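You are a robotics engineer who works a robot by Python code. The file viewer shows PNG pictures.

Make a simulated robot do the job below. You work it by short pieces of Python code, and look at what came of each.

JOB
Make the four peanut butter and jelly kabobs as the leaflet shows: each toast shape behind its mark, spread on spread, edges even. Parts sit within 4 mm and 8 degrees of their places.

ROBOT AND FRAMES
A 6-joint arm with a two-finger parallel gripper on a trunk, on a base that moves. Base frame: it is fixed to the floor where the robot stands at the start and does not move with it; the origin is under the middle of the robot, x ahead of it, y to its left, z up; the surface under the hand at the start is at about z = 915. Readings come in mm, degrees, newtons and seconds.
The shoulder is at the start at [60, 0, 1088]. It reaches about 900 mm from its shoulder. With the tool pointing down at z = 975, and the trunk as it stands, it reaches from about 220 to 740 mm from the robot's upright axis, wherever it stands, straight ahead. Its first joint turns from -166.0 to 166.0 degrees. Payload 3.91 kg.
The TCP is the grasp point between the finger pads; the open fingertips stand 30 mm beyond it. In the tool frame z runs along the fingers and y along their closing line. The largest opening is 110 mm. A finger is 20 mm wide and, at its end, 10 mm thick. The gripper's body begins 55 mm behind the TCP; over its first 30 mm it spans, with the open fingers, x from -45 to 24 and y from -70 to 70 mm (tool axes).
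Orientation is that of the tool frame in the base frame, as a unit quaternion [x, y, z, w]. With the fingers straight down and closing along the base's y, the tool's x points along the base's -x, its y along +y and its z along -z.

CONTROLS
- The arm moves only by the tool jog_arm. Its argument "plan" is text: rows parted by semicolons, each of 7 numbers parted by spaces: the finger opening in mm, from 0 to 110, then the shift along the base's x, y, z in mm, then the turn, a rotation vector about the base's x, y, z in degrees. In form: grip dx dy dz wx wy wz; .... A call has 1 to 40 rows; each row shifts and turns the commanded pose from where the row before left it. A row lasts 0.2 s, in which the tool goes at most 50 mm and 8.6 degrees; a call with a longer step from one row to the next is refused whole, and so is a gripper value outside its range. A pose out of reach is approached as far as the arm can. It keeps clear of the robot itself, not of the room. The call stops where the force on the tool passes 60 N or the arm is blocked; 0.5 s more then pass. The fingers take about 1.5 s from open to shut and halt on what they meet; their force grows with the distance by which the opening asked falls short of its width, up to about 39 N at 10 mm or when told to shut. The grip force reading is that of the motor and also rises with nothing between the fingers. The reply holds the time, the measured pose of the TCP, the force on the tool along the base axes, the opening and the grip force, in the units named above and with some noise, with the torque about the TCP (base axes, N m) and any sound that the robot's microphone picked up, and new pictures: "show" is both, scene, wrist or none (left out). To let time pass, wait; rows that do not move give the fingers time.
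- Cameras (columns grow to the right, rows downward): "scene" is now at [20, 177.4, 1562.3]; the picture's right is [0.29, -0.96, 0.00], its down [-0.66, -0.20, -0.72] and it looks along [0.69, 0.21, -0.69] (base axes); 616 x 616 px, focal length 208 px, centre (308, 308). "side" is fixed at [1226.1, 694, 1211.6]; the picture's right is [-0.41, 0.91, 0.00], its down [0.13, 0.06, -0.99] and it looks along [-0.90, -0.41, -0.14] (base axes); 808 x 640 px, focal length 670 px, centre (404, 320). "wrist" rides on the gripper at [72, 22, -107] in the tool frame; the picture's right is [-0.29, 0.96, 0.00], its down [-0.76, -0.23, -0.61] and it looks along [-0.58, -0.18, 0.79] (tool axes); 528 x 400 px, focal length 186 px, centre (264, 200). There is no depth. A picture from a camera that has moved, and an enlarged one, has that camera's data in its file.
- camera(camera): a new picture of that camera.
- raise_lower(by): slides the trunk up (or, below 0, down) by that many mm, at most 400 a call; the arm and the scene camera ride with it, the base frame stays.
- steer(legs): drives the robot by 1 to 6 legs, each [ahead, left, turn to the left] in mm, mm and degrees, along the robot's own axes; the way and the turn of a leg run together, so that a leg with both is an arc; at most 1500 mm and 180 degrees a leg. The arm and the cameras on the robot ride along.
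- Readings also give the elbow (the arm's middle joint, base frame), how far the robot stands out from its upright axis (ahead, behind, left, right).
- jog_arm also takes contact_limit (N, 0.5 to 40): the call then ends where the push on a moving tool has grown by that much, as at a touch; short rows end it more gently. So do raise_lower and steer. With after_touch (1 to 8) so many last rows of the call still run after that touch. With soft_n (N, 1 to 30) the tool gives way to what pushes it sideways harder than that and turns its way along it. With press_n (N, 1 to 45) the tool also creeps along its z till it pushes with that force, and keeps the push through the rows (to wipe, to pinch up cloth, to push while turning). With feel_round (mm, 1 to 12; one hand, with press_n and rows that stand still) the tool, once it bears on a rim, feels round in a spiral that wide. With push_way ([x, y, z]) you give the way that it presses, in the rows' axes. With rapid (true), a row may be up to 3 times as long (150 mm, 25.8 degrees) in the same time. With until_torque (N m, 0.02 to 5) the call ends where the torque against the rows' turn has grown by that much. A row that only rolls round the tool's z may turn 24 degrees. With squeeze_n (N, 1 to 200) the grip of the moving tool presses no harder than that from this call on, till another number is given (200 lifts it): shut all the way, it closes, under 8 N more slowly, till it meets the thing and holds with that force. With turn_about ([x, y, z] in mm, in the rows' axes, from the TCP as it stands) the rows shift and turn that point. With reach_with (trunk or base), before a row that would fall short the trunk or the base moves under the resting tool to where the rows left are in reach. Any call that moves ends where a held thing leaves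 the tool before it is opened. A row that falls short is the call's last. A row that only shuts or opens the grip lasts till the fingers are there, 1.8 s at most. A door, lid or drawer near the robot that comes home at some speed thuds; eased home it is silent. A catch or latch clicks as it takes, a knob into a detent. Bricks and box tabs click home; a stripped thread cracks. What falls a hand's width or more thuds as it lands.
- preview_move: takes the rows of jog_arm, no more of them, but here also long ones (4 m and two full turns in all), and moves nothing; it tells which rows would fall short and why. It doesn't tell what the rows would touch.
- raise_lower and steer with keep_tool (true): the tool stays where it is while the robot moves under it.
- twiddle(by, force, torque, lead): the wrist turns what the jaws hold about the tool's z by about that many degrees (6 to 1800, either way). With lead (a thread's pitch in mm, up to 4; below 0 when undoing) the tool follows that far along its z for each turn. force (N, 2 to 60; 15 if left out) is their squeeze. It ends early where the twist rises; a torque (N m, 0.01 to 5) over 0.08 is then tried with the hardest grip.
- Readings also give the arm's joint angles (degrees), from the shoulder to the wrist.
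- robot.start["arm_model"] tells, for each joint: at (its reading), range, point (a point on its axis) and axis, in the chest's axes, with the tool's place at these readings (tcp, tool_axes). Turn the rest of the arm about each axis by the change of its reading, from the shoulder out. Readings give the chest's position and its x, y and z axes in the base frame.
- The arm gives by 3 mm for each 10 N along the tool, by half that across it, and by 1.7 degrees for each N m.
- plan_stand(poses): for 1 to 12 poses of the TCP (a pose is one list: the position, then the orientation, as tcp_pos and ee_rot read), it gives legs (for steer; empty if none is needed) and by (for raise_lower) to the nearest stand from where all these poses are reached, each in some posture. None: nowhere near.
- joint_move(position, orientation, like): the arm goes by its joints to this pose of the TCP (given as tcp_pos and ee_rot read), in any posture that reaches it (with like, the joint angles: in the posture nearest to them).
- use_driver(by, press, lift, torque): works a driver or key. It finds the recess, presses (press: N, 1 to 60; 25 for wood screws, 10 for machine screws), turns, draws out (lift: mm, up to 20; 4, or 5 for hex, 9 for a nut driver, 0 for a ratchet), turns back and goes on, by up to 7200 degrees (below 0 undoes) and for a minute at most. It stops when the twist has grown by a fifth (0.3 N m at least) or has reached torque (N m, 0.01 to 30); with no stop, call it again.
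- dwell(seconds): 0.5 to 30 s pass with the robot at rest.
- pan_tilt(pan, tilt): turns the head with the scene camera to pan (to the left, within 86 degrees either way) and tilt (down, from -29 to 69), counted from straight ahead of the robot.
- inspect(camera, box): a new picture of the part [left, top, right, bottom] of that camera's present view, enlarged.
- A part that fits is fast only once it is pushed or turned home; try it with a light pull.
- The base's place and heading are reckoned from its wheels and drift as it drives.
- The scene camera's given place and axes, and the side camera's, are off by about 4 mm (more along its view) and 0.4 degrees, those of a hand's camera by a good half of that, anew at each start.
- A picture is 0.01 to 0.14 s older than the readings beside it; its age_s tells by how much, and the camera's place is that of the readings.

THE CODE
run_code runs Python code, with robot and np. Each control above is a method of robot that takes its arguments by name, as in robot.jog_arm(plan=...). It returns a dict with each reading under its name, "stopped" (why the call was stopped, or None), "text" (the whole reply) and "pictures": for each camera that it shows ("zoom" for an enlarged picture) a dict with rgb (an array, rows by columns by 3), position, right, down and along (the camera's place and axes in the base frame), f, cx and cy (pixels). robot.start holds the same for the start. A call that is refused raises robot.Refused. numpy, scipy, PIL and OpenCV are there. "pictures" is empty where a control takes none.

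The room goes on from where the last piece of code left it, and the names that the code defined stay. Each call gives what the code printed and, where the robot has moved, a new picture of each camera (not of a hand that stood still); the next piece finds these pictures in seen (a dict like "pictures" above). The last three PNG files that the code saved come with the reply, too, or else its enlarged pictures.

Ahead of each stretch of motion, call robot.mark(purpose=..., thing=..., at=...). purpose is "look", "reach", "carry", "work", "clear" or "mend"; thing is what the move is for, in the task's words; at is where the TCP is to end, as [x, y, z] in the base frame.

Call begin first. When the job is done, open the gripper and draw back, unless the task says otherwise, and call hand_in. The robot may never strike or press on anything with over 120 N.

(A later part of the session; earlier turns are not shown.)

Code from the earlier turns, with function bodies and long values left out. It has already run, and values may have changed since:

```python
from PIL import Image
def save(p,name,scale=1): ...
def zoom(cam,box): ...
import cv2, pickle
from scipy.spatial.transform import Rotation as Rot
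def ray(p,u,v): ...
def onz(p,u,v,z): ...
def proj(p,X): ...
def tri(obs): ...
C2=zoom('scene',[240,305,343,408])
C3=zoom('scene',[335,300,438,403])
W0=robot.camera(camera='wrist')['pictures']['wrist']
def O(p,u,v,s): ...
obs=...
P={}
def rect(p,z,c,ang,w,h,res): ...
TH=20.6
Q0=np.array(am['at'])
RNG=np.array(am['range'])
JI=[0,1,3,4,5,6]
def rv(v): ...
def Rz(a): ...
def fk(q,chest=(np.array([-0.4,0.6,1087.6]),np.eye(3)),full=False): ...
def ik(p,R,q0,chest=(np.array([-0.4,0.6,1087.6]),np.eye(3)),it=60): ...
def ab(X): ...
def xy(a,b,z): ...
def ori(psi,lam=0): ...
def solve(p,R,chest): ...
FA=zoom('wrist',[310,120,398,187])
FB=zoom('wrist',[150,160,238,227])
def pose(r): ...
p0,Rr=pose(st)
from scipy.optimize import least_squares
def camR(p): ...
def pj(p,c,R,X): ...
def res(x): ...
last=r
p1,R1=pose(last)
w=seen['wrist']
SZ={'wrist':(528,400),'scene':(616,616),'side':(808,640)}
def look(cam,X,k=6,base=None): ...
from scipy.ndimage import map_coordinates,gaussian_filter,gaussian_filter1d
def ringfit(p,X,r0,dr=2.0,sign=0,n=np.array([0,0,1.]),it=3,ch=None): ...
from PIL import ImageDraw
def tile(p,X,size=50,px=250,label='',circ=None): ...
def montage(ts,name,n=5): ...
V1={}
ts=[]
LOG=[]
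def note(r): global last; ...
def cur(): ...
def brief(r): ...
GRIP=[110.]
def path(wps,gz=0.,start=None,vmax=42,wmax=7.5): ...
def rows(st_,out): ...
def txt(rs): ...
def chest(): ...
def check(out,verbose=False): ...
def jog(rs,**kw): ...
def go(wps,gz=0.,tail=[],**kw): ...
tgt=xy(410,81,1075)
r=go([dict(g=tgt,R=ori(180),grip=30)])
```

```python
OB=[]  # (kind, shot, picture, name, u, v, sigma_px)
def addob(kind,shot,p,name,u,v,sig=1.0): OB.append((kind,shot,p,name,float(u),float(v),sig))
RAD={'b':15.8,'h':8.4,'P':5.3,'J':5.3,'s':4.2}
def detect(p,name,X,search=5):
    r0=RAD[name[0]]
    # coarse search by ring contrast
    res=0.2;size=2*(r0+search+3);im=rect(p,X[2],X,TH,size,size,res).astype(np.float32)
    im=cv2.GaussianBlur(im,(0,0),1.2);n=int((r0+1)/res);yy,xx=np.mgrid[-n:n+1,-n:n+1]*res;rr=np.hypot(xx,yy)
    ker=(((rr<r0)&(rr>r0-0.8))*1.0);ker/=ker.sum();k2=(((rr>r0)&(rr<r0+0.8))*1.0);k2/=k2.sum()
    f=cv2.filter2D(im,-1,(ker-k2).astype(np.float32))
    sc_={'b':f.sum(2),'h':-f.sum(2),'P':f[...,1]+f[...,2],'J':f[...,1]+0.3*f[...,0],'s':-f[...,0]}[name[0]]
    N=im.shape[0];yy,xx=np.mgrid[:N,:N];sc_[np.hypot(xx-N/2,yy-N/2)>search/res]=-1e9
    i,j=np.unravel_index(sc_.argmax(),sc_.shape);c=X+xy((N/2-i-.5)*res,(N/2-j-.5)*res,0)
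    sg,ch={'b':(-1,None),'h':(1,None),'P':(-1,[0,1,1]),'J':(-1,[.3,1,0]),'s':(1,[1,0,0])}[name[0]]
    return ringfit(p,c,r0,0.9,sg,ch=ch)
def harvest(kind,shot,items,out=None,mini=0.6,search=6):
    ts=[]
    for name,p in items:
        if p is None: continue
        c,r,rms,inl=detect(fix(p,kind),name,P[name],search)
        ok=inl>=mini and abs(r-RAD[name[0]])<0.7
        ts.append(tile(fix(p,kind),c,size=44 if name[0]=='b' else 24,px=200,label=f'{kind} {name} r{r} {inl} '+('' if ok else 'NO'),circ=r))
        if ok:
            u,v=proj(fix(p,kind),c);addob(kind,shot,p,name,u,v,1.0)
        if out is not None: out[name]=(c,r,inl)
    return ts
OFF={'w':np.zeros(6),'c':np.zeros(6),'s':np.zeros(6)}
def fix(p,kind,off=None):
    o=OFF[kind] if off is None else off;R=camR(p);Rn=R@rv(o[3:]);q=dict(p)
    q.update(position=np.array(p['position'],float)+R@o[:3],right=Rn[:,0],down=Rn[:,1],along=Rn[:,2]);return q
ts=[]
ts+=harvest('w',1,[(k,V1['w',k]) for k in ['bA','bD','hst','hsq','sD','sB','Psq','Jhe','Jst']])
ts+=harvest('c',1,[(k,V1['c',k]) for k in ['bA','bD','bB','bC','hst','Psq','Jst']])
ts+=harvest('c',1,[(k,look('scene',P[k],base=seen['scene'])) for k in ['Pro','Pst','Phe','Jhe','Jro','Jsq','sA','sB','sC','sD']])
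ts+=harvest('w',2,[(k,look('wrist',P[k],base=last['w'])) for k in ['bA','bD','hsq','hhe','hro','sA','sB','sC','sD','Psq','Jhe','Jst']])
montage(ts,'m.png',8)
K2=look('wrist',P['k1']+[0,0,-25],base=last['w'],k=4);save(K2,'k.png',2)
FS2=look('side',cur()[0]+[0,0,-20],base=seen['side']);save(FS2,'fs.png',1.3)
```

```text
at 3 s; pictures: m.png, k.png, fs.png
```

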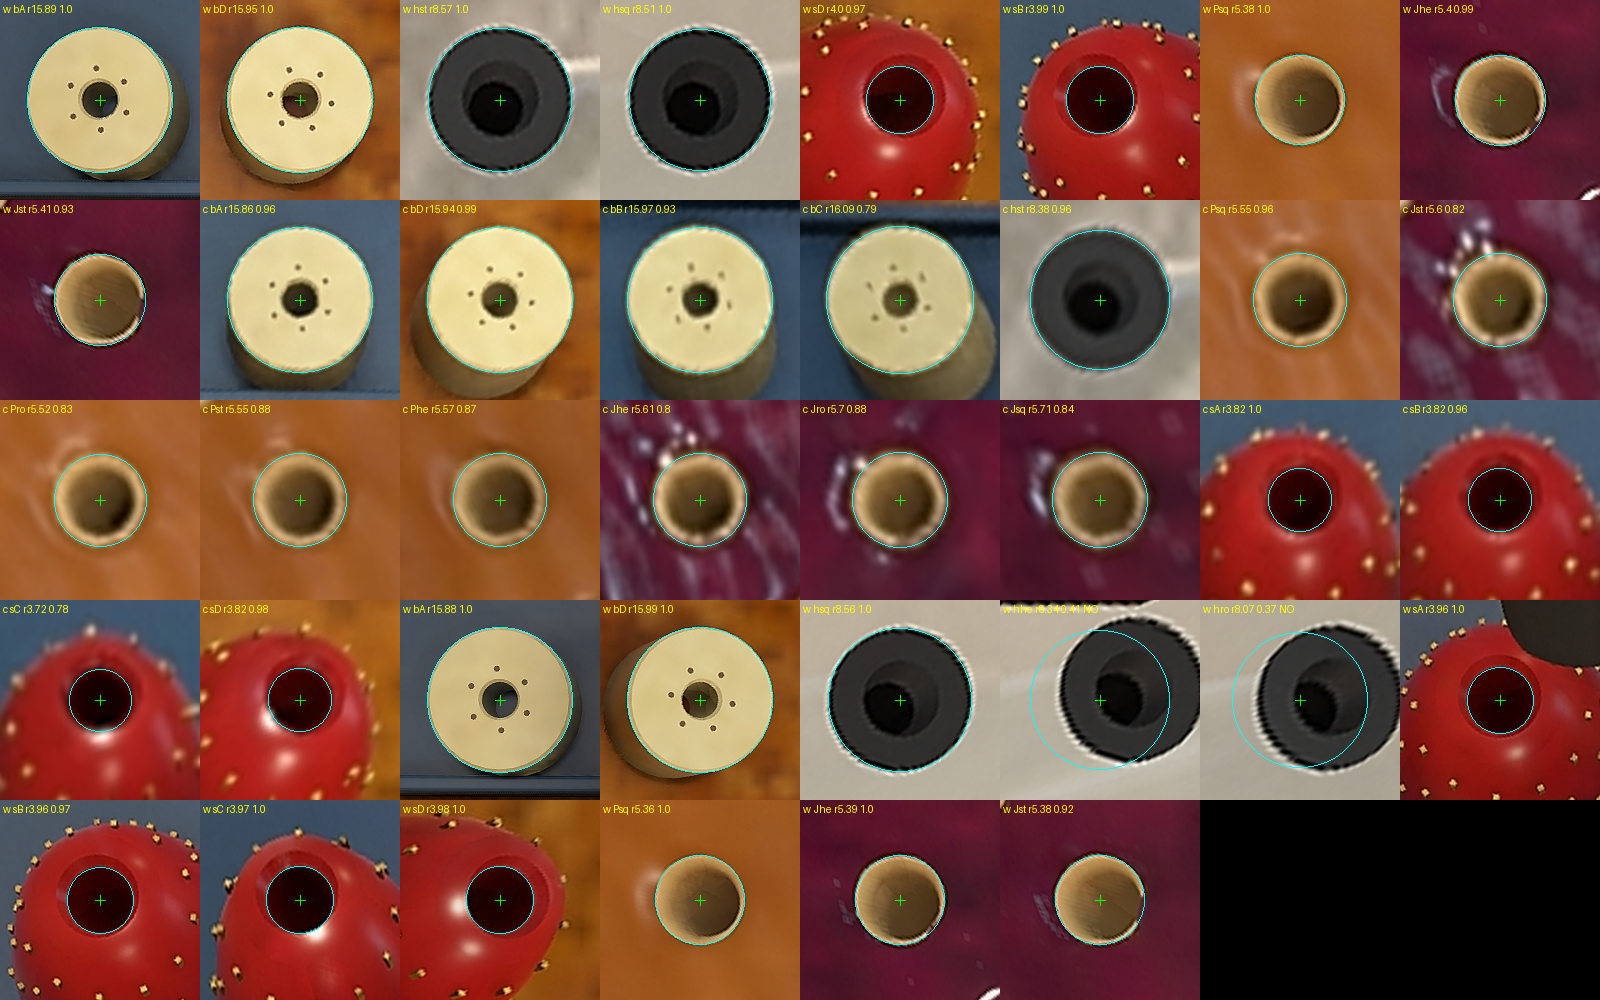

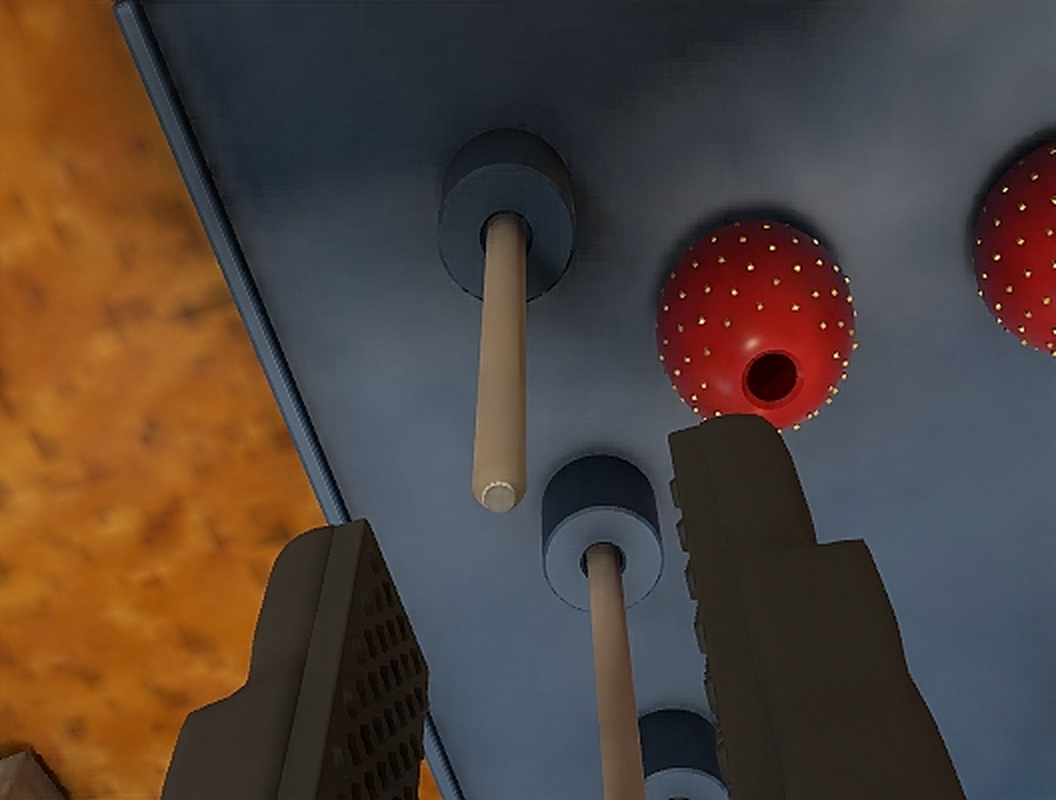

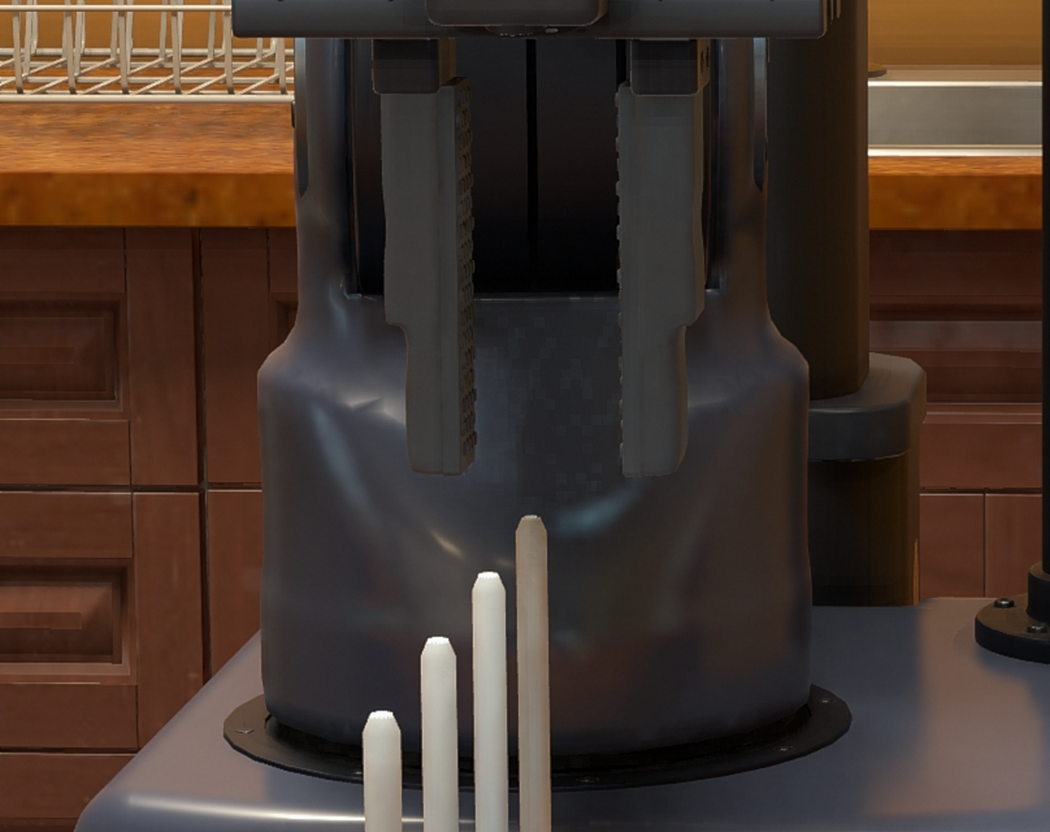

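```python
kind_of=lambda p: 's' if abs(p['position'][0]-1226.1)<1 else ('c' if p['position'][2]>1500 else 'w')
for k,o in obs.items():
    if k[:2]=='kb' or k[0]=='c': continue
    for p,u,v in o:
        kd=kind_of(p);addob(kd,0,p,k,u,v,1.5 if kd!='s' else 2.0)
addob('c',0,C3,'hhe',649/1.6,323/1.6,1.5);addob('c',0,C2,'bA',531/1.6,804/1.6,1.5)
for k,(u,v) in dict(k1=(543,328),k2=(575,615)).items(): addob('w',1,V1['w','k1'],k,u/2,v/2,1)
for k,(u,v) in dict(k1=(527,608),k2=(528,454),k3=(531,317),k4=(534,197)).items(): addob('c',1,V1['c','k1'],k,u/1.6,v/1.6,1.2)
addob('w',2,K2,'k1',499/2,498/2,1)
for k,(u,v) in dict(k1=(531,517),k2=(488.5,574),k3=(438,639),k4=(381,714)).items(): addob('s',2,FS2,k,u/1.3,v/1.3,1.5)
FING=[(FA,(1022-792)/1.5,201/1.5,[10,55.5,30]),(FA,(1037-792)/1.5,413/1.5,[-10,55.5,30]),(FB,452/1.5,181/1.5,[10,-55.5,30]),(FB,546/1.5,336/1.5,[-10,-55.5,30]),
      (K2,668/2,433/2,[10,15.5,30]),(K2,366/2,519/2,[10,-15.5,30]),(K2,429/2,670/2,[-10,-15.5,30])]
def mount():
    return np.mean([l['R'].T@(l['cp']-l['p']) for l in LOG],0),Rot.from_matrix(np.array([l['R'].T@l['cR'] for l in LOG])).mean().as_matrix()
DR=np.zeros(3);SHOT={}
def bundle(show=True,ssig=(0.25,0.04)):
    global DR
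    names=sorted({o[3] for o in OB});ni={n:i for i,n in enumerate(names)}
    shots=sorted({o[1] for o in OB if o[0]=='w' and o[1]>0});si={s:i for i,s in enumerate(shots)}
    Mp,MR=mount();n0=21+6*len(shots)
    cp=np.array([o[2]['position'] for o in OB],float);cR=np.array([camR(o[2]) for o in OB])
    kk=np.array(['wcs'.index(o[0]) for o in OB]);pre=np.array([o[1]==0 and o[0]!='s' for o in OB]);li=np.array([ni[o[3]] for o in OB])
    sh=np.array([si[o[1]] if o[0]=='w' and o[1]>0 else len(shots) for o in OB])
    ff=np.array([o[2]['f'] for o in OB]);cc=np.array([[o[2]['cx'],o[2]['cy']] for o in OB]);uv=np.array([o[4:6] for o in OB]);sg=np.array([o[6] for o in OB])
    def res(x):
        off=x[:18].reshape(3,6);d=x[18:21];so=np.vstack([x[21:n0].reshape(-1,6),np.zeros(6)]);L=x[n0:].reshape(-1,3)
        X=L[li].copy();X[pre]=X[pre]@Rz(d[2]).T+[d[0],d[1],0]
        o=off[kk]+so[sh];c=cp+np.einsum('nij,nj->ni',cR,o[:,:3]);R=cR@Rot.from_rotvec(np.radians(o[:,3:])).as_matrix()
        Y=np.einsum('nji,nj->ni',R,X-c);r=((cc+ff[:,None]*Y[:,:2]/Y[:,2:]-uv)/sg[:,None]).ravel()
        rf=[(pj(p,Mp+MR@off[0,:3],MR@rv(off[0,3:]),Xf)-[u,v])/5 for p,u,v,Xf in FING]
        pr=np.r_[off[0,:3]/3,off[0,3:]/.3,off[1,:3]/5,off[1,3:]/.4,off[2,:3]/7,off[2,3:]/.6,d[:2]/4,d[2]/.6,(so[:-1,:3]/ssig[0]).ravel(),(so[:-1,3:]/ssig[1]).ravel()]
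        ex=[(L[ni[a]][2]-L[ni[b]][2])/.15 for a,b in (('hst','hsq'),('hsq','hhe'),('hhe','hro')) if a in ni and b in ni]
        return np.r_[r,np.ravel(rf),pr,ex,(L-np.array([P[n] for n in names])).ravel()/30]
    x0=np.r_[OFF['w'],OFF['c'],OFF['s'],DR,np.zeros(6*len(shots)),np.ravel([P[n] for n in names])]
    s=least_squares(res,x0,loss='soft_l1',f_scale=2.0);x=s.x
    OFF['w'],OFF['c'],OFF['s']=x[:6],x[6:12],x[12:18];DR=x[18:21]
    for sname,i in si.items(): SHOT[sname]=x[21+6*i:27+6*i]
    for n in names:P[n]=x[n0+3*ni[n]:n0+3*ni[n]+3].copy()
    r=s.fun[:2*len(OB)].reshape(-1,2)
    if show:
        sd_=np.sqrt(np.diag(np.linalg.inv(s.jac.T@s.jac)))
        print('rms',{k:round(float(np.sqrt((r[kk==i]**2).mean())),2) for i,k in enumerate('wcs')},'fing',s.fun[2*len(OB):2*len(OB)+2*len(FING)]*5)
        print('OFF',OFF,'DR',DR,'sd w',sd_[:6]);print('true mount',Mp+MR@OFF['w'][:3],'given',Mp)
        print('worst',[(OB[i][0],OB[i][1],OB[i][3],r[i].round(1).tolist()) for i in np.argsort(-np.linalg.norm(r,axis=1))[:4]])
        print('shots',{k:v.round(2).tolist() for k,v in list(SHOT.items())[-4:]})
bundle()
ts=harvest('w',2,[(k,look('wrist',P[k],base=last['w'])) for k in ['hhe']],search=8)
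P['hro']=2*P['hhe']-P['hsq']
ts+=harvest('w',2,[(k,look('wrist',P[k],base=last['w'])) for k in ['hro']],search=8)
bundle()
for k in sorted(P): print(k,ab(P[k]))
```

```text
rms {'w': 0.28, 'c': 0.26, 's': 0.2} fing [-1.38  0.11 -1.43 -0.49 -0.4  -3.13  1.39  2.26 -0.98 -0.22 -0.19 -1.82
  0.57  2.31]
OFF {'w': array([-2.84, -1.97,  1.37,  0.1 , -0.21, -0.21]), 'c': array([ 1.62,  2.45,  1.5 , -0.12,  0.18, -0.26]), 's': array([-10.46,   0.57,   5.14,  -0.06,   0.34,   0.47])} DR [ 0.05 -0.12  0.47] sd w [0.43 0.51 0.85 0.14 0.12 0.14]
true mount [  72.14   20.17 -104.42] given [  70.61   22.67 -106.7 ]
worst [('w', 0, 'k1', [-0.9, -0.2]), ('c', 1, 'k1', [-0.4, 0.7]), ('s', 0, 'sD', [0.6, 0.5]), ('w', 1, 'k1', [0.3, 0.7])]
shots {1: [0.07, 0.12, -0.09, -0.01, 0.0, 0.02], 2: [0.2, -0.05, -0.05, 0.01, 0.04, -0.0]}
rms {'w': 0.27, 'c': 0.27, 's': 0.2} fing [-1.22 -0.06 -1.22 -0.6  -0.35 -2.94  1.47  2.48 -0.9  -0.24 -0.13 -1.77
  0.66  2.38]
OFF {'w': array([-2.86, -1.91,  1.41,  0.13, -0.21, -0.19]), 'c': array([ 1.49,  2.53,  1.53, -0.11,  0.19, -0.24]), 's': array([-10.77,   0.48,   5.38,  -0.06,   0.35,   0.46])} DR [ 0.08 -0.05  0.47] sd w [0.43 0.5  0.85 0.14 0.12 0.14]
true mount [  72.07   20.12 -104.42] given [  70.61   22.67 -106.7 ]
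worst [('w', 0, 'k1', [-1.0, -0.2]), ('s', 0, 'sD', [0.6, 0.5]), ('c', 1, 'k1', [-0.4, 0.7]), ('w', 1, 'k1', [0.3, 0.7])]
shots {1: [0.08, 0.13, -0.09, -0.01, 0.0, 0.02], 2: [0.19, -0.05, -0.06, 0.01, 0.04, -0.0]}
Jhe [535.89 307.35 933.08]
Jro [520.6  476.65 932.59]
Jsq [536.77 552.23 932.32]
Jst [536.18 388.85 932.89]
Phe [435.34 552.58 932.16]
Pro [434.68 389.42 932.6 ]
Psq [434.43 307.77 932.91]
Pst [435.06 471.   932.32]
bA [376.12 169.71 932.8 ]
bB [601.18 280.28 933.03]
bC [608.31 522.04 932.31]
bD [382.17 -46.06 927.43]
cBL [609.91 -35.77 945.37]
cFL [492.18 -50.63 945.32]
hhe [ 555.5  -243.22  946.52]
hro [ 564.86 -319.99  946.52]
hsq [ 546.29 -166.69  946.51]
hst [537.11 -90.5  946.49]
k1 [ 405.36   77.46 1032.83]
k2 [ 464.83   77.41 1032.96]
k3 [ 524.98   77.04 1033.23]
k4 [ 584.23   76.62 1033.27]
kb1 [408.69  83.92 944.42]
kb4 [589.34  84.65 945.12]
sA [435.18 111.89 954.2 ]
sB [437.54 165.45 953.81]
sC [535.78 174.   953.98]
sD [ 411.61 -111.54  948.52]
at 3 s; pictures: 076_zoom.png, 077_zoom.png
```

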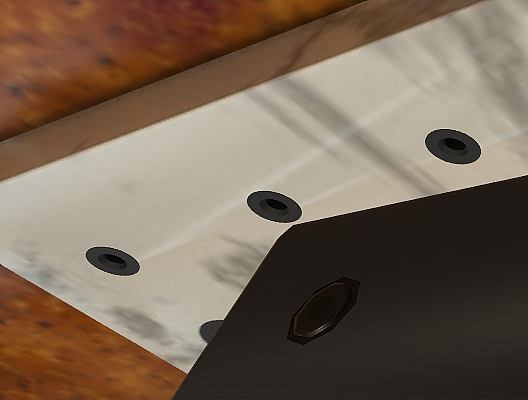

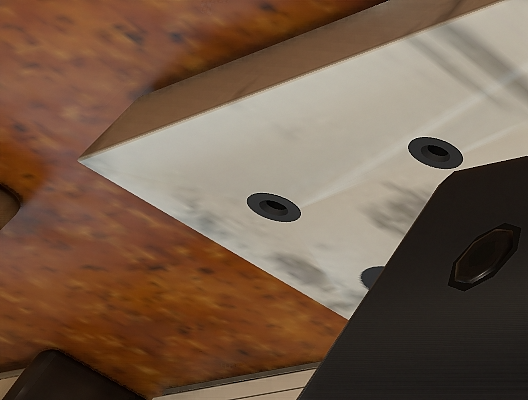

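```python
def cur(l=None):
    l=LOG[-1] if l is None else l
    Mp,MR=mount();R=l['cR']@MR.T;return l['cp']-R@Mp,R
p,R=cur();print(ab(p),ab(LOG[-1]['p']))
for x in(10,-10):
    for y in(15.5,-15.5): print(x,y,proj(fix(FS2,'s'),p+R@[x,y,30])*1.3)
print(proj(fix(FS2,'s'),P['k1'])*1.3)
im=Image.fromarray(FS2['rgb'].astype(np.uint8)).crop((300,300,560,430)).resize((1300,650),Image.LANCZOS);im=Image.fromarray(np.clip(np.array(im).astype(float)*2,0,255).astype(np.uint8));d=ImageDraw.Draw(im)
for x in(10,-10):
    for y in(15.5,-15.5):
        u,v=(proj(fix(FS2,'s'),p+R@[x,y,30])-[300,300])*5;d.ellipse([u-4,v-4,u+4,v+4],outline=(255,0,0))
im.save('fs.png')
```

```text
[ 408.45   80.87 1073.36] [ 408.41   81.84 1072.9 ]
10 15.5 [631.94 456.44]
10 -15.5 [472.66 456.25]
-10 15.5 [620.37 474.15]
-10 -15.5 [457.93 473.93]
[530.87 516.36]
at 3 s; pictures: fs.png
```

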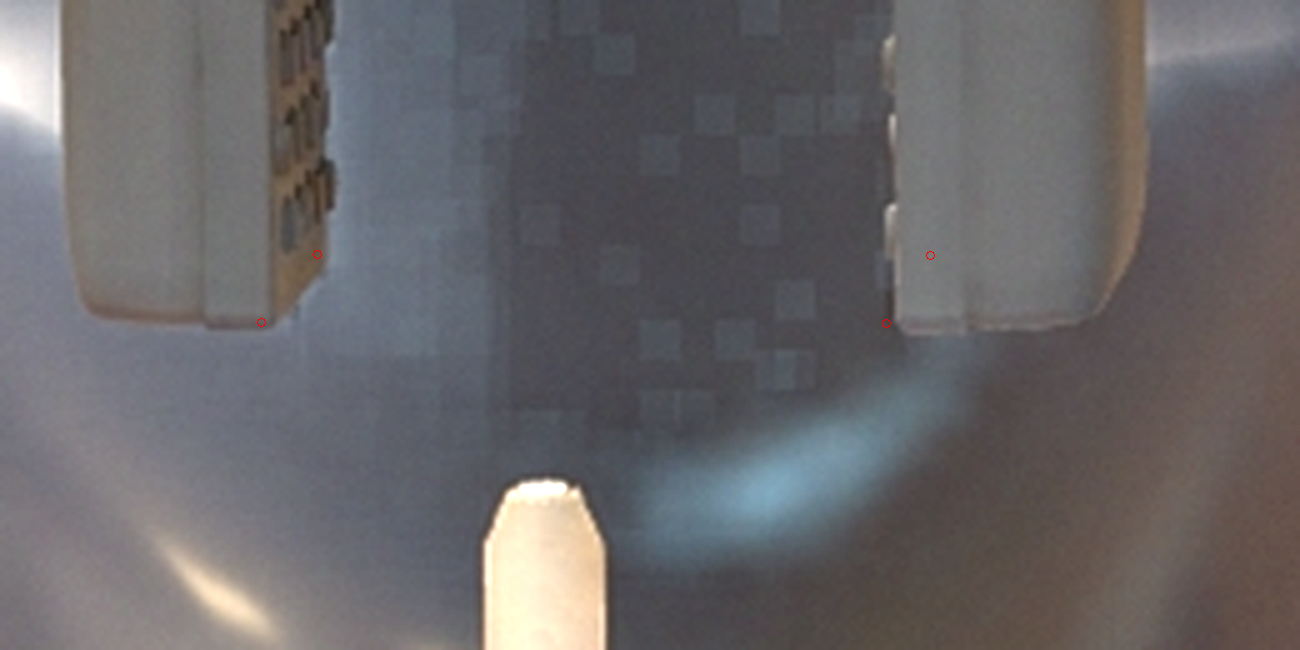

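```python
def err(tp,tR):
    p,R=cur();print('  err ab',ab(p-tp),'rot',ab(np.degrees(Rot.from_matrix(R@tR.T).as_rotvec())),'tcp est',ab(p))
tp=np.r_[P['k1'][:2],1015]
r=go([dict(g=np.r_[P['k1'][:2],1050],R=ori(180),grip=24,b=8),dict(g=tp,grip=18,v=25)])
err(tp,ori(180))
```

```text
t 4.3 stop None tcp_ab [ 407.14   77.61 1014.8 ] psi -180.0 lean 0.2 side -0.1 gap 17.6 gf 0.0 F [-0.57 -0.1  -0.2 ] q [ -8  20 106   0  54   7]
  err ab [ 1.2  -0.42 -0.83] rot [ 0.04  0.31 -0.  ] tcp est [ 406.57   77.04 1014.17]
at 4 s; pictures: scene, wrist, side
```

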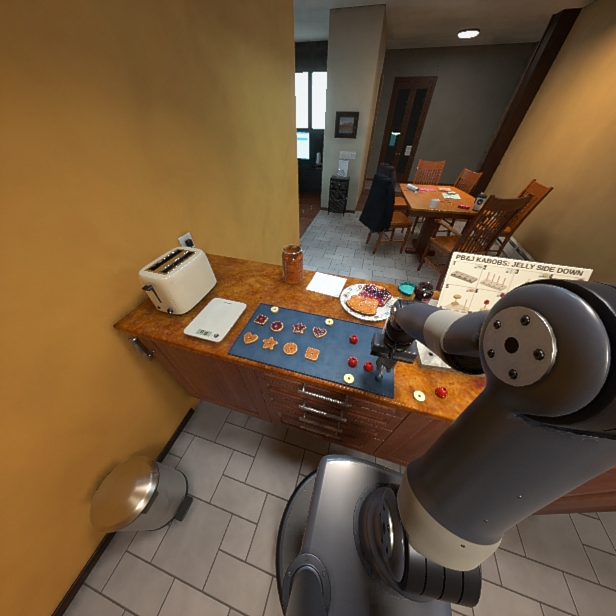

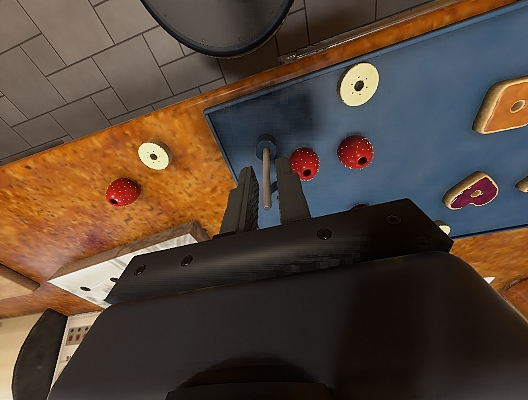

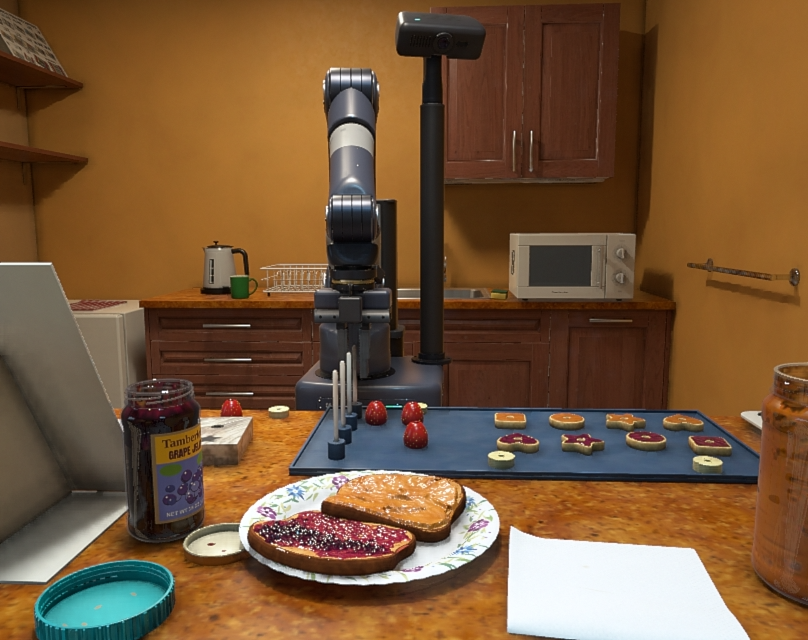

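```python
SH=[2]
def snap(names,cam='wrist',show=False,**kw):
    kind={'wrist':'w','scene':'c'}[cam]
    if cam=='wrist': SH[0]=len(LOG)
    b=last['w'] if cam=='wrist' else robot.camera(camera=cam)['pictures'][cam]
    items=[]
    for k in names:
        if (P[k]-b['position'])@b['along']>10: items.append((k,look(cam,P[k],base=b)))
    ts=harvest(kind,SH[0] if cam=='wrist' else 1,items,**kw)
    return ts
ts=snap(['bA','bD','sA','sB','sD','Psq','Jhe','hhe','hro'],search=3,mini=0.8)
robot.mark(purpose='reach',thing='first stick',at=list(map(float,cur()[0])))
r=jog([[0,0,0,0,0,0,0]],squeeze_n=20)
pg,Rg=cur()
tp=np.r_[P['hro'][:2],1048];tR=ori(160)
robot.mark(purpose='carry',thing='stick into the hole behind the round mark',at=list(map(float,np.r_[P['hro'][:2],1015])))
r=go([dict(g=pg+[0,0,62],v=28,b=22),dict(g=tp+[0,0,22],R=tR,b=12,**{'in':1}),dict(g=tp,v=18)])
err(tp,tR)
ts+=snap(['hst','hsq','hhe','hro','sD','bD'],search=3,mini=0.8)
montage(ts,'m.png',8)
K=look('wrist',P['hro']+[0,0,12],base=last['w']);save(K,'k.png',2)
```

```text
t 5.3 stop None tcp_ab [ 406.57   76.65 1015.3 ] psi -179.9 lean -0.0 side 0.1 gap 4.8 gf 38.5 F [ 0.77 -0.5   1.2 ] q [ -8  20 106   0  54   7]
   ['mean force: [0.01, -0.11, 0.74]']
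t 9.7 stop None tcp_ab [ 566.01 -319.69 1050.  ] psi 160.2 lean -0.0 side 0.0 gap 4.9 gf 20.6 F [ 0.28  0.75 -0.6 ] q [ 34  56  40   0  84 -15]
  err ab [-0.3   1.22  2.05] rot [-0.18  0.21  0.21] tcp est [ 564.56 -318.78 1050.05]
at 10 s; pictures: scene, wrist, side, m.png, k.png
```

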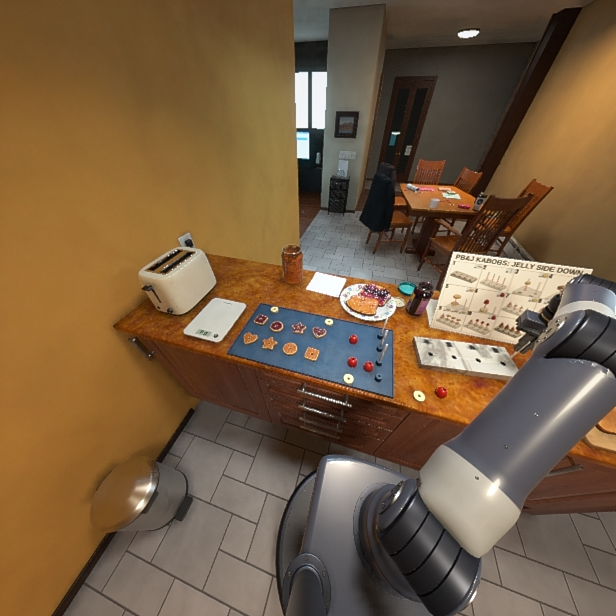

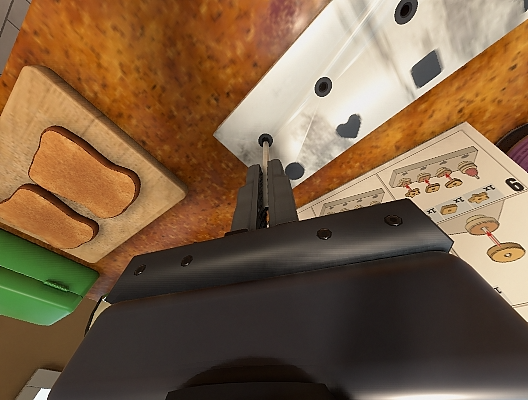

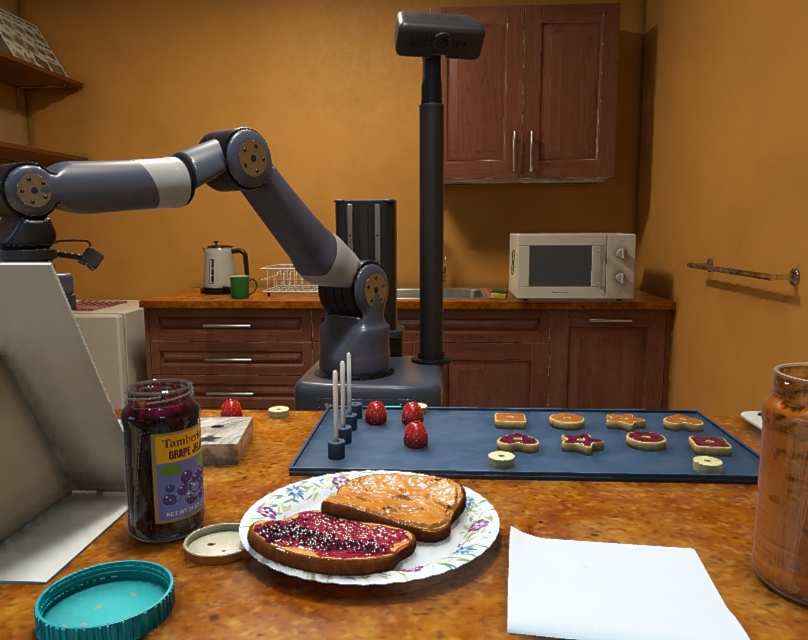

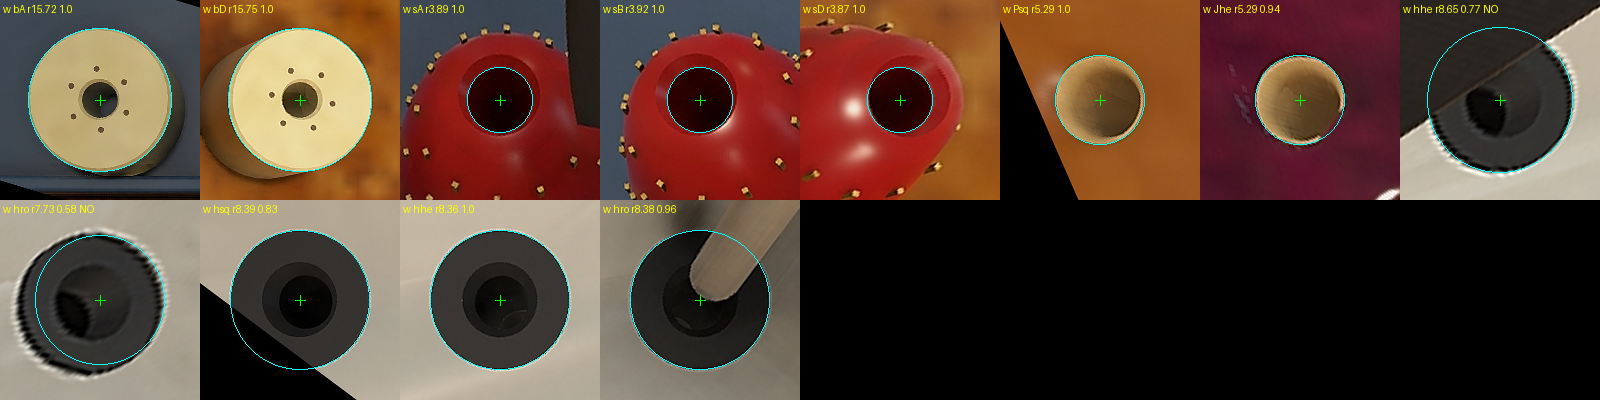

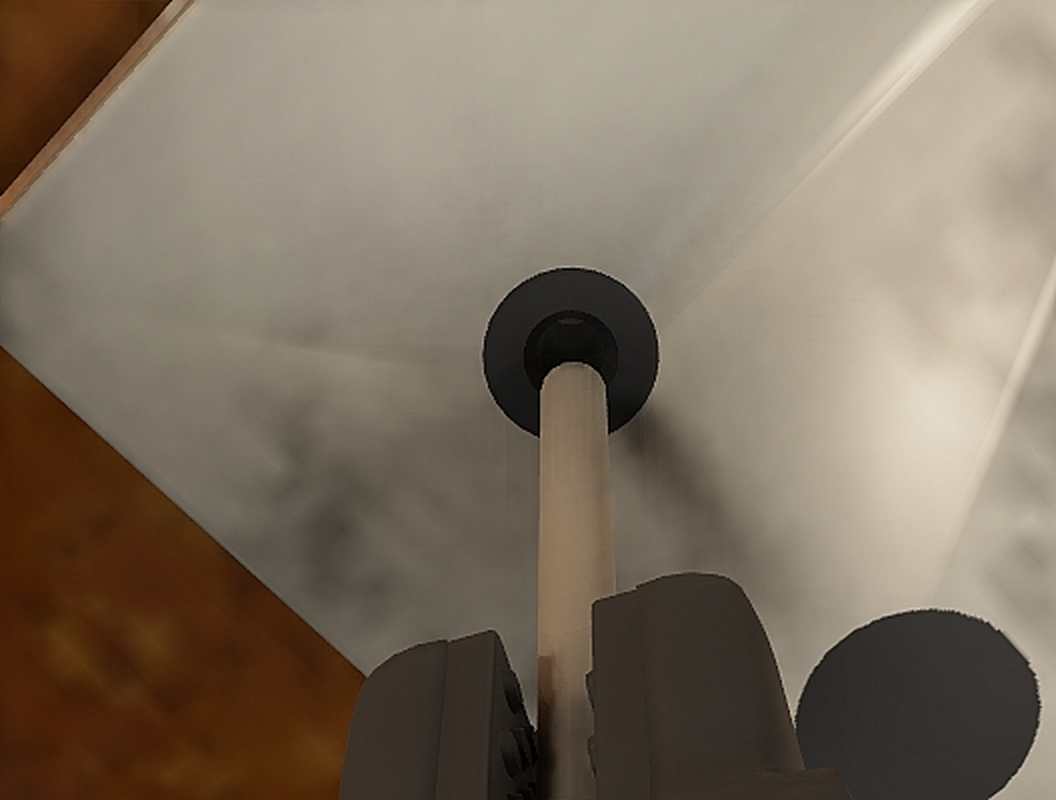

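```python
bundle()
for k in ['hst','hsq','hhe','hro','k2','k3','k4','bD','bA']: print(k,ab(P[k]))
p,R=cur();print('tcp',ab(p))
def fw(p): # corrected wrist picture, with the correction of this shot
    return fix(p,'w',OFF['w']+SHOT.get(len(LOG),np.zeros(6)))
def tray_(pic,u,v):
    p,R=cur();o,d=ray(fix(pic,'w'),u,v);return R.T@(o-p),R.T@d
o,d=tray_(K,574/2,392/2)
for z in (86,88,90,92,94): print(o+d*(z-o[2])/d[2])
print('stick at grasp, tool',Rg.T@(P['k1']-pg))
Kc=look('scene',P['hro']+[0,0,30]);save(Kc,'kc.png',1.6)
print(proj(fix(Kc,'c'),[p+R@[1.2,0,z] for z in (30,60,90)])*1.6, proj(fix(Kc,'c'),P['hro'])*1.6)
```

```text
rms {'w': 0.34, 'c': 0.28, 's': 0.23} fing [-1.91 -0.86 -1.2  -0.98 -0.07 -2.23  1.75  3.45 -1.27 -0.34 -0.31 -1.59
  0.65  2.77]
OFF {'w': array([-2.26, -0.63,  1.7 ,  0.43, -0.35, -0.15]), 'c': array([-0.18,  0.14,  1.53, -0.3 ,  0.3 , -0.13]), 's': array([-12.86,   3.68,   2.18,   0.06,   0.48,   0.49])} DR [0.28 1.   0.44] sd w [0.35 0.44 0.85 0.11 0.07 0.08]
true mount [  71.19   20.4  -104.86] given [  71.05   22.71 -106.59]
worst [('w', 0, 'k1', [-1.2, -0.2]), ('w', 0, 'sB', [-1.1, -0.3]), ('s', 0, 'sD', [0.5, 0.8]), ('c', 0, 'k3', [-0.7, -0.6])]
shots {1: [0.01, 0.07, -0.08, 0.0, -0.01, 0.03], 2: [0.14, -0.49, 0.29, 0.04, 0.04, 0.01], 4: [0.22, 0.4, -0.61, -0.02, 0.04, -0.01], 6: [-0.0, 0.1, -0.02, -0.01, -0.0, 0.01]}
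hst [536.88 -91.24 944.9 ]
hsq [ 545.61 -167.43  944.94]
hhe [ 554.54 -243.56  945.02]
hro [ 563.49 -319.75  945.07]
k2 [ 465.35   77.33 1031.75]
k3 [ 525.58   76.82 1031.86]
k4 [ 584.92   76.25 1031.77]
bD [381.64 -46.39 926.1 ]
bA [376.09 170.18 931.65]
tcp [ 564.56 -318.78 1050.05]
[ 3.92  0.56 86.  ]
[ 3.21  0.35 88.  ]
[ 2.51  0.14 90.  ]
[ 1.8  -0.07 92.  ]
[ 1.1  -0.27 94.  ]
stick at grasp, tool [  0.74   0.53 -16.33]
[[566.31 408.56]
 [503.67 460.68]
 [444.79 509.66]] [419.63 532.71]
at 10 s; pictures: kc.png
```

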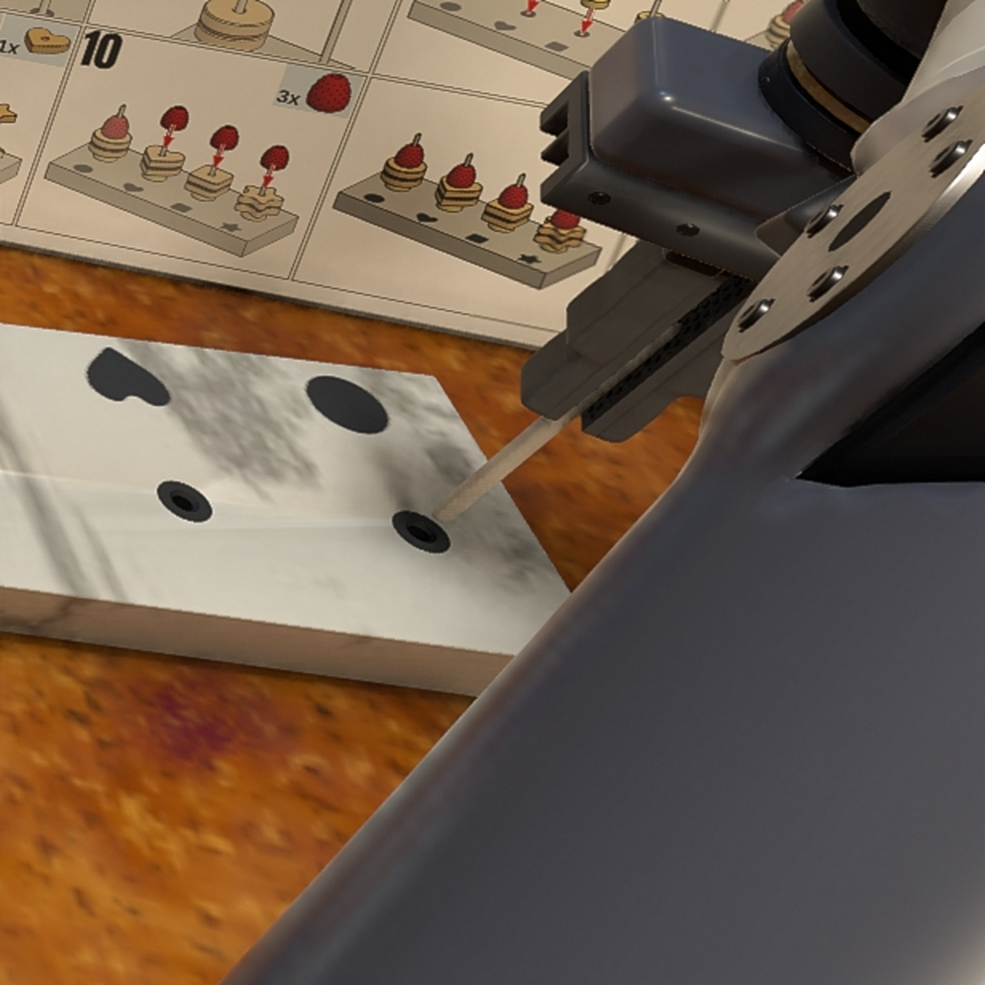

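```python
def intool(name,pic=None,search=3):
    """where a ring landmark is relative to the tool as seen right now (world offset from TCP)"""
    pic=look('wrist',P[name],base=last['w']) if pic is None else pic
    c,r,rms,inl=detect(fix(pic,'w'),name,P[name],search);return c,r,inl
c,rr,inl=intool('hro');print(ab(c),rr,inl)
p,R=cur();end=p+R@[1.3,0,95.5];d=c-end;print('end',ab(end),'d',ab(d))
rs=[[0,d[0],d[1],-4,0,0,0]]+[[0,0,0,-4.5,0,0,0]]*8
r=jog(rs,contact_limit=10)
p,R=cur();print('end',ab(p+R@[1.3,0,95.5]))
K=look('wrist',P['hro']+[0,0,12],base=last['w']);save(K,'k.png',1.5)
```

```text
[ 563.43 -319.62  945.07] 8.45 0.89
end [ 562.99 -318.64  954.55] d [ 0.43 -0.98 -9.49]
t 12.1 stop stopped in row 9: the force on the tool changed by as much as was asked; the commanded pose now lies on the row's line, as far along as the tool got tcp_ab [ 565.29 -320.48 1019.7 ] psi 160.2 lean -0.6 side 0.1 gap 4.9 gf 20.6 F [1.37 0.23 1.6 ] q [ 34  57  43   0  79 -15]
   ["stopped in row 9: the force on the tool changed by as much as was asked; the commanded pose now lies on the row's line, as far along as the tool got"]
end [ 563.84 -319.98  924.22]
at 12 s; pictures: scene, wrist, side, k.png
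```

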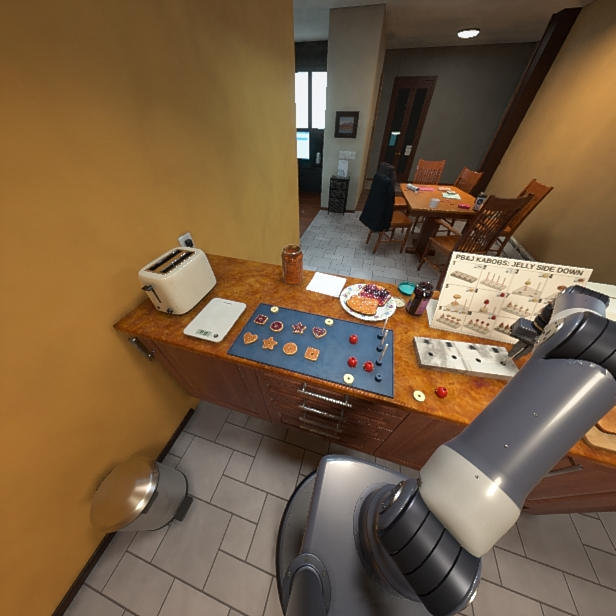

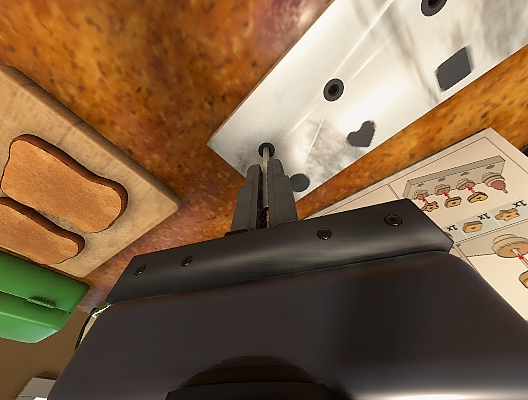

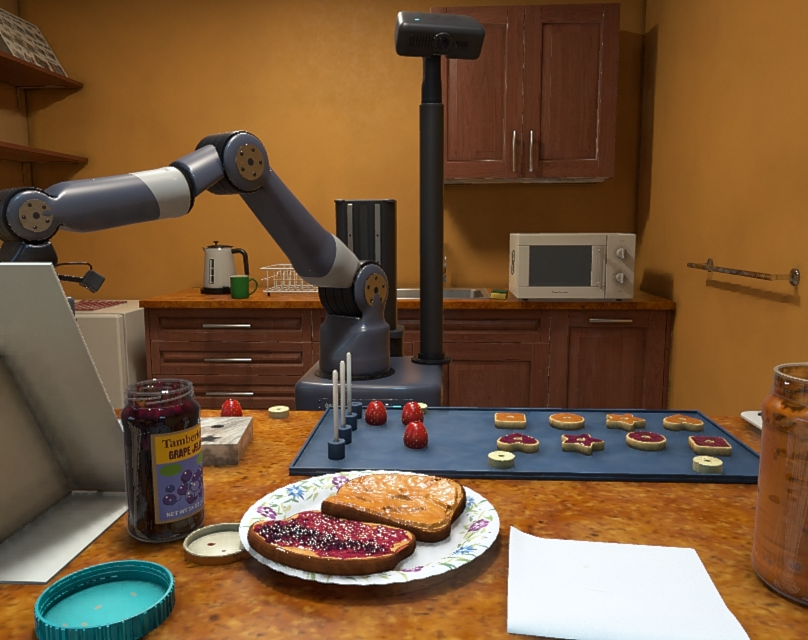

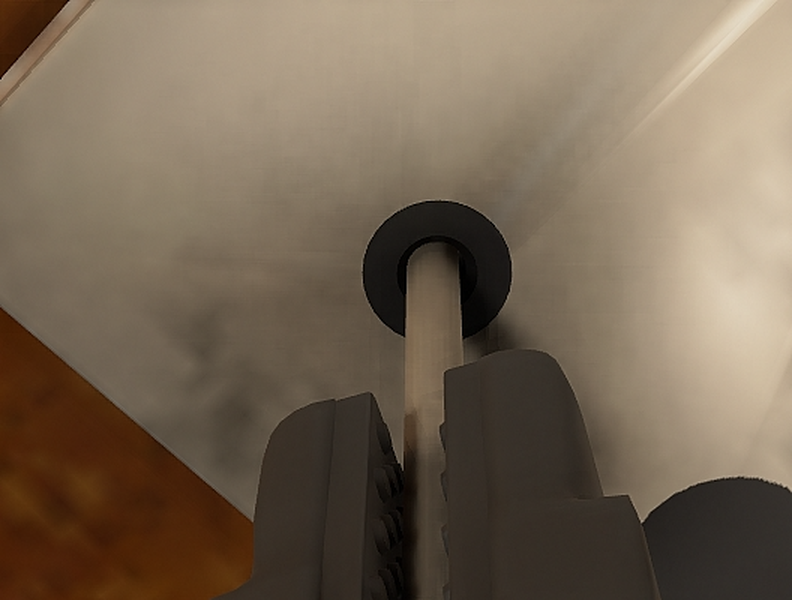

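```python
def L(x): return [round(float(v),1) for v in x]
def next_stick(k):
    p,R=cur()
    robot.mark(purpose='clear',thing='stick in the holder',at=L(p+[0,0,62]))
    jog([[18,0,0,0,0,0,0]])
    tp=np.r_[P[k][:2],1015];tR=ori(175)
    robot.mark(purpose='reach',thing='next stick',at=L(tp))
    r=go([dict(g=np.r_[p[:2],1095],v=34,b=20),dict(g=np.r_[tp[:2],1095],R=tR,b=20,**{'in':1}),dict(g=tp,v=30)])
    err(tp,tR)
next_stick('k2')
K=look('wrist',P['k2']+[0,0,-40],base=last['w'],k=4);save(K,'k.png',1.5)
ts=snap(['bA','bD','sA','sB','sC','sD','Psq','Jhe','hst','hsq','hhe'],search=3,mini=0.85)
LF=look('scene',xy(735,-470,965));save(LF,'lf.png',1.6)
```

```text
t 12.7 stop None tcp_ab [ 565.74 -320.12 1018.9 ] psi 160.1 lean 0.0 side -0.1 gap 17.7 gf 0.0 F [-0.57  0.75 -0.2 ] q [ 34  57  43   0  80 -15]
   ['mean force: [0.43, 0.2, 0.81]']
t 17.3 stop None tcp_ab [ 466.57   77.71 1016.4 ] psi 175.0 lean 0.1 side -0.1 gap 17.7 gf 0.1 F [ 0.06 -0.13  0.7 ] q [-7 27 95  0 58 11]
  err ab [1.16 0.36 0.54] rot [-0.05  0.18 -0.12] tcp est [ 466.52   77.7  1015.54]
at 17 s; pictures: scene, wrist, side, k.png, lf.png
```

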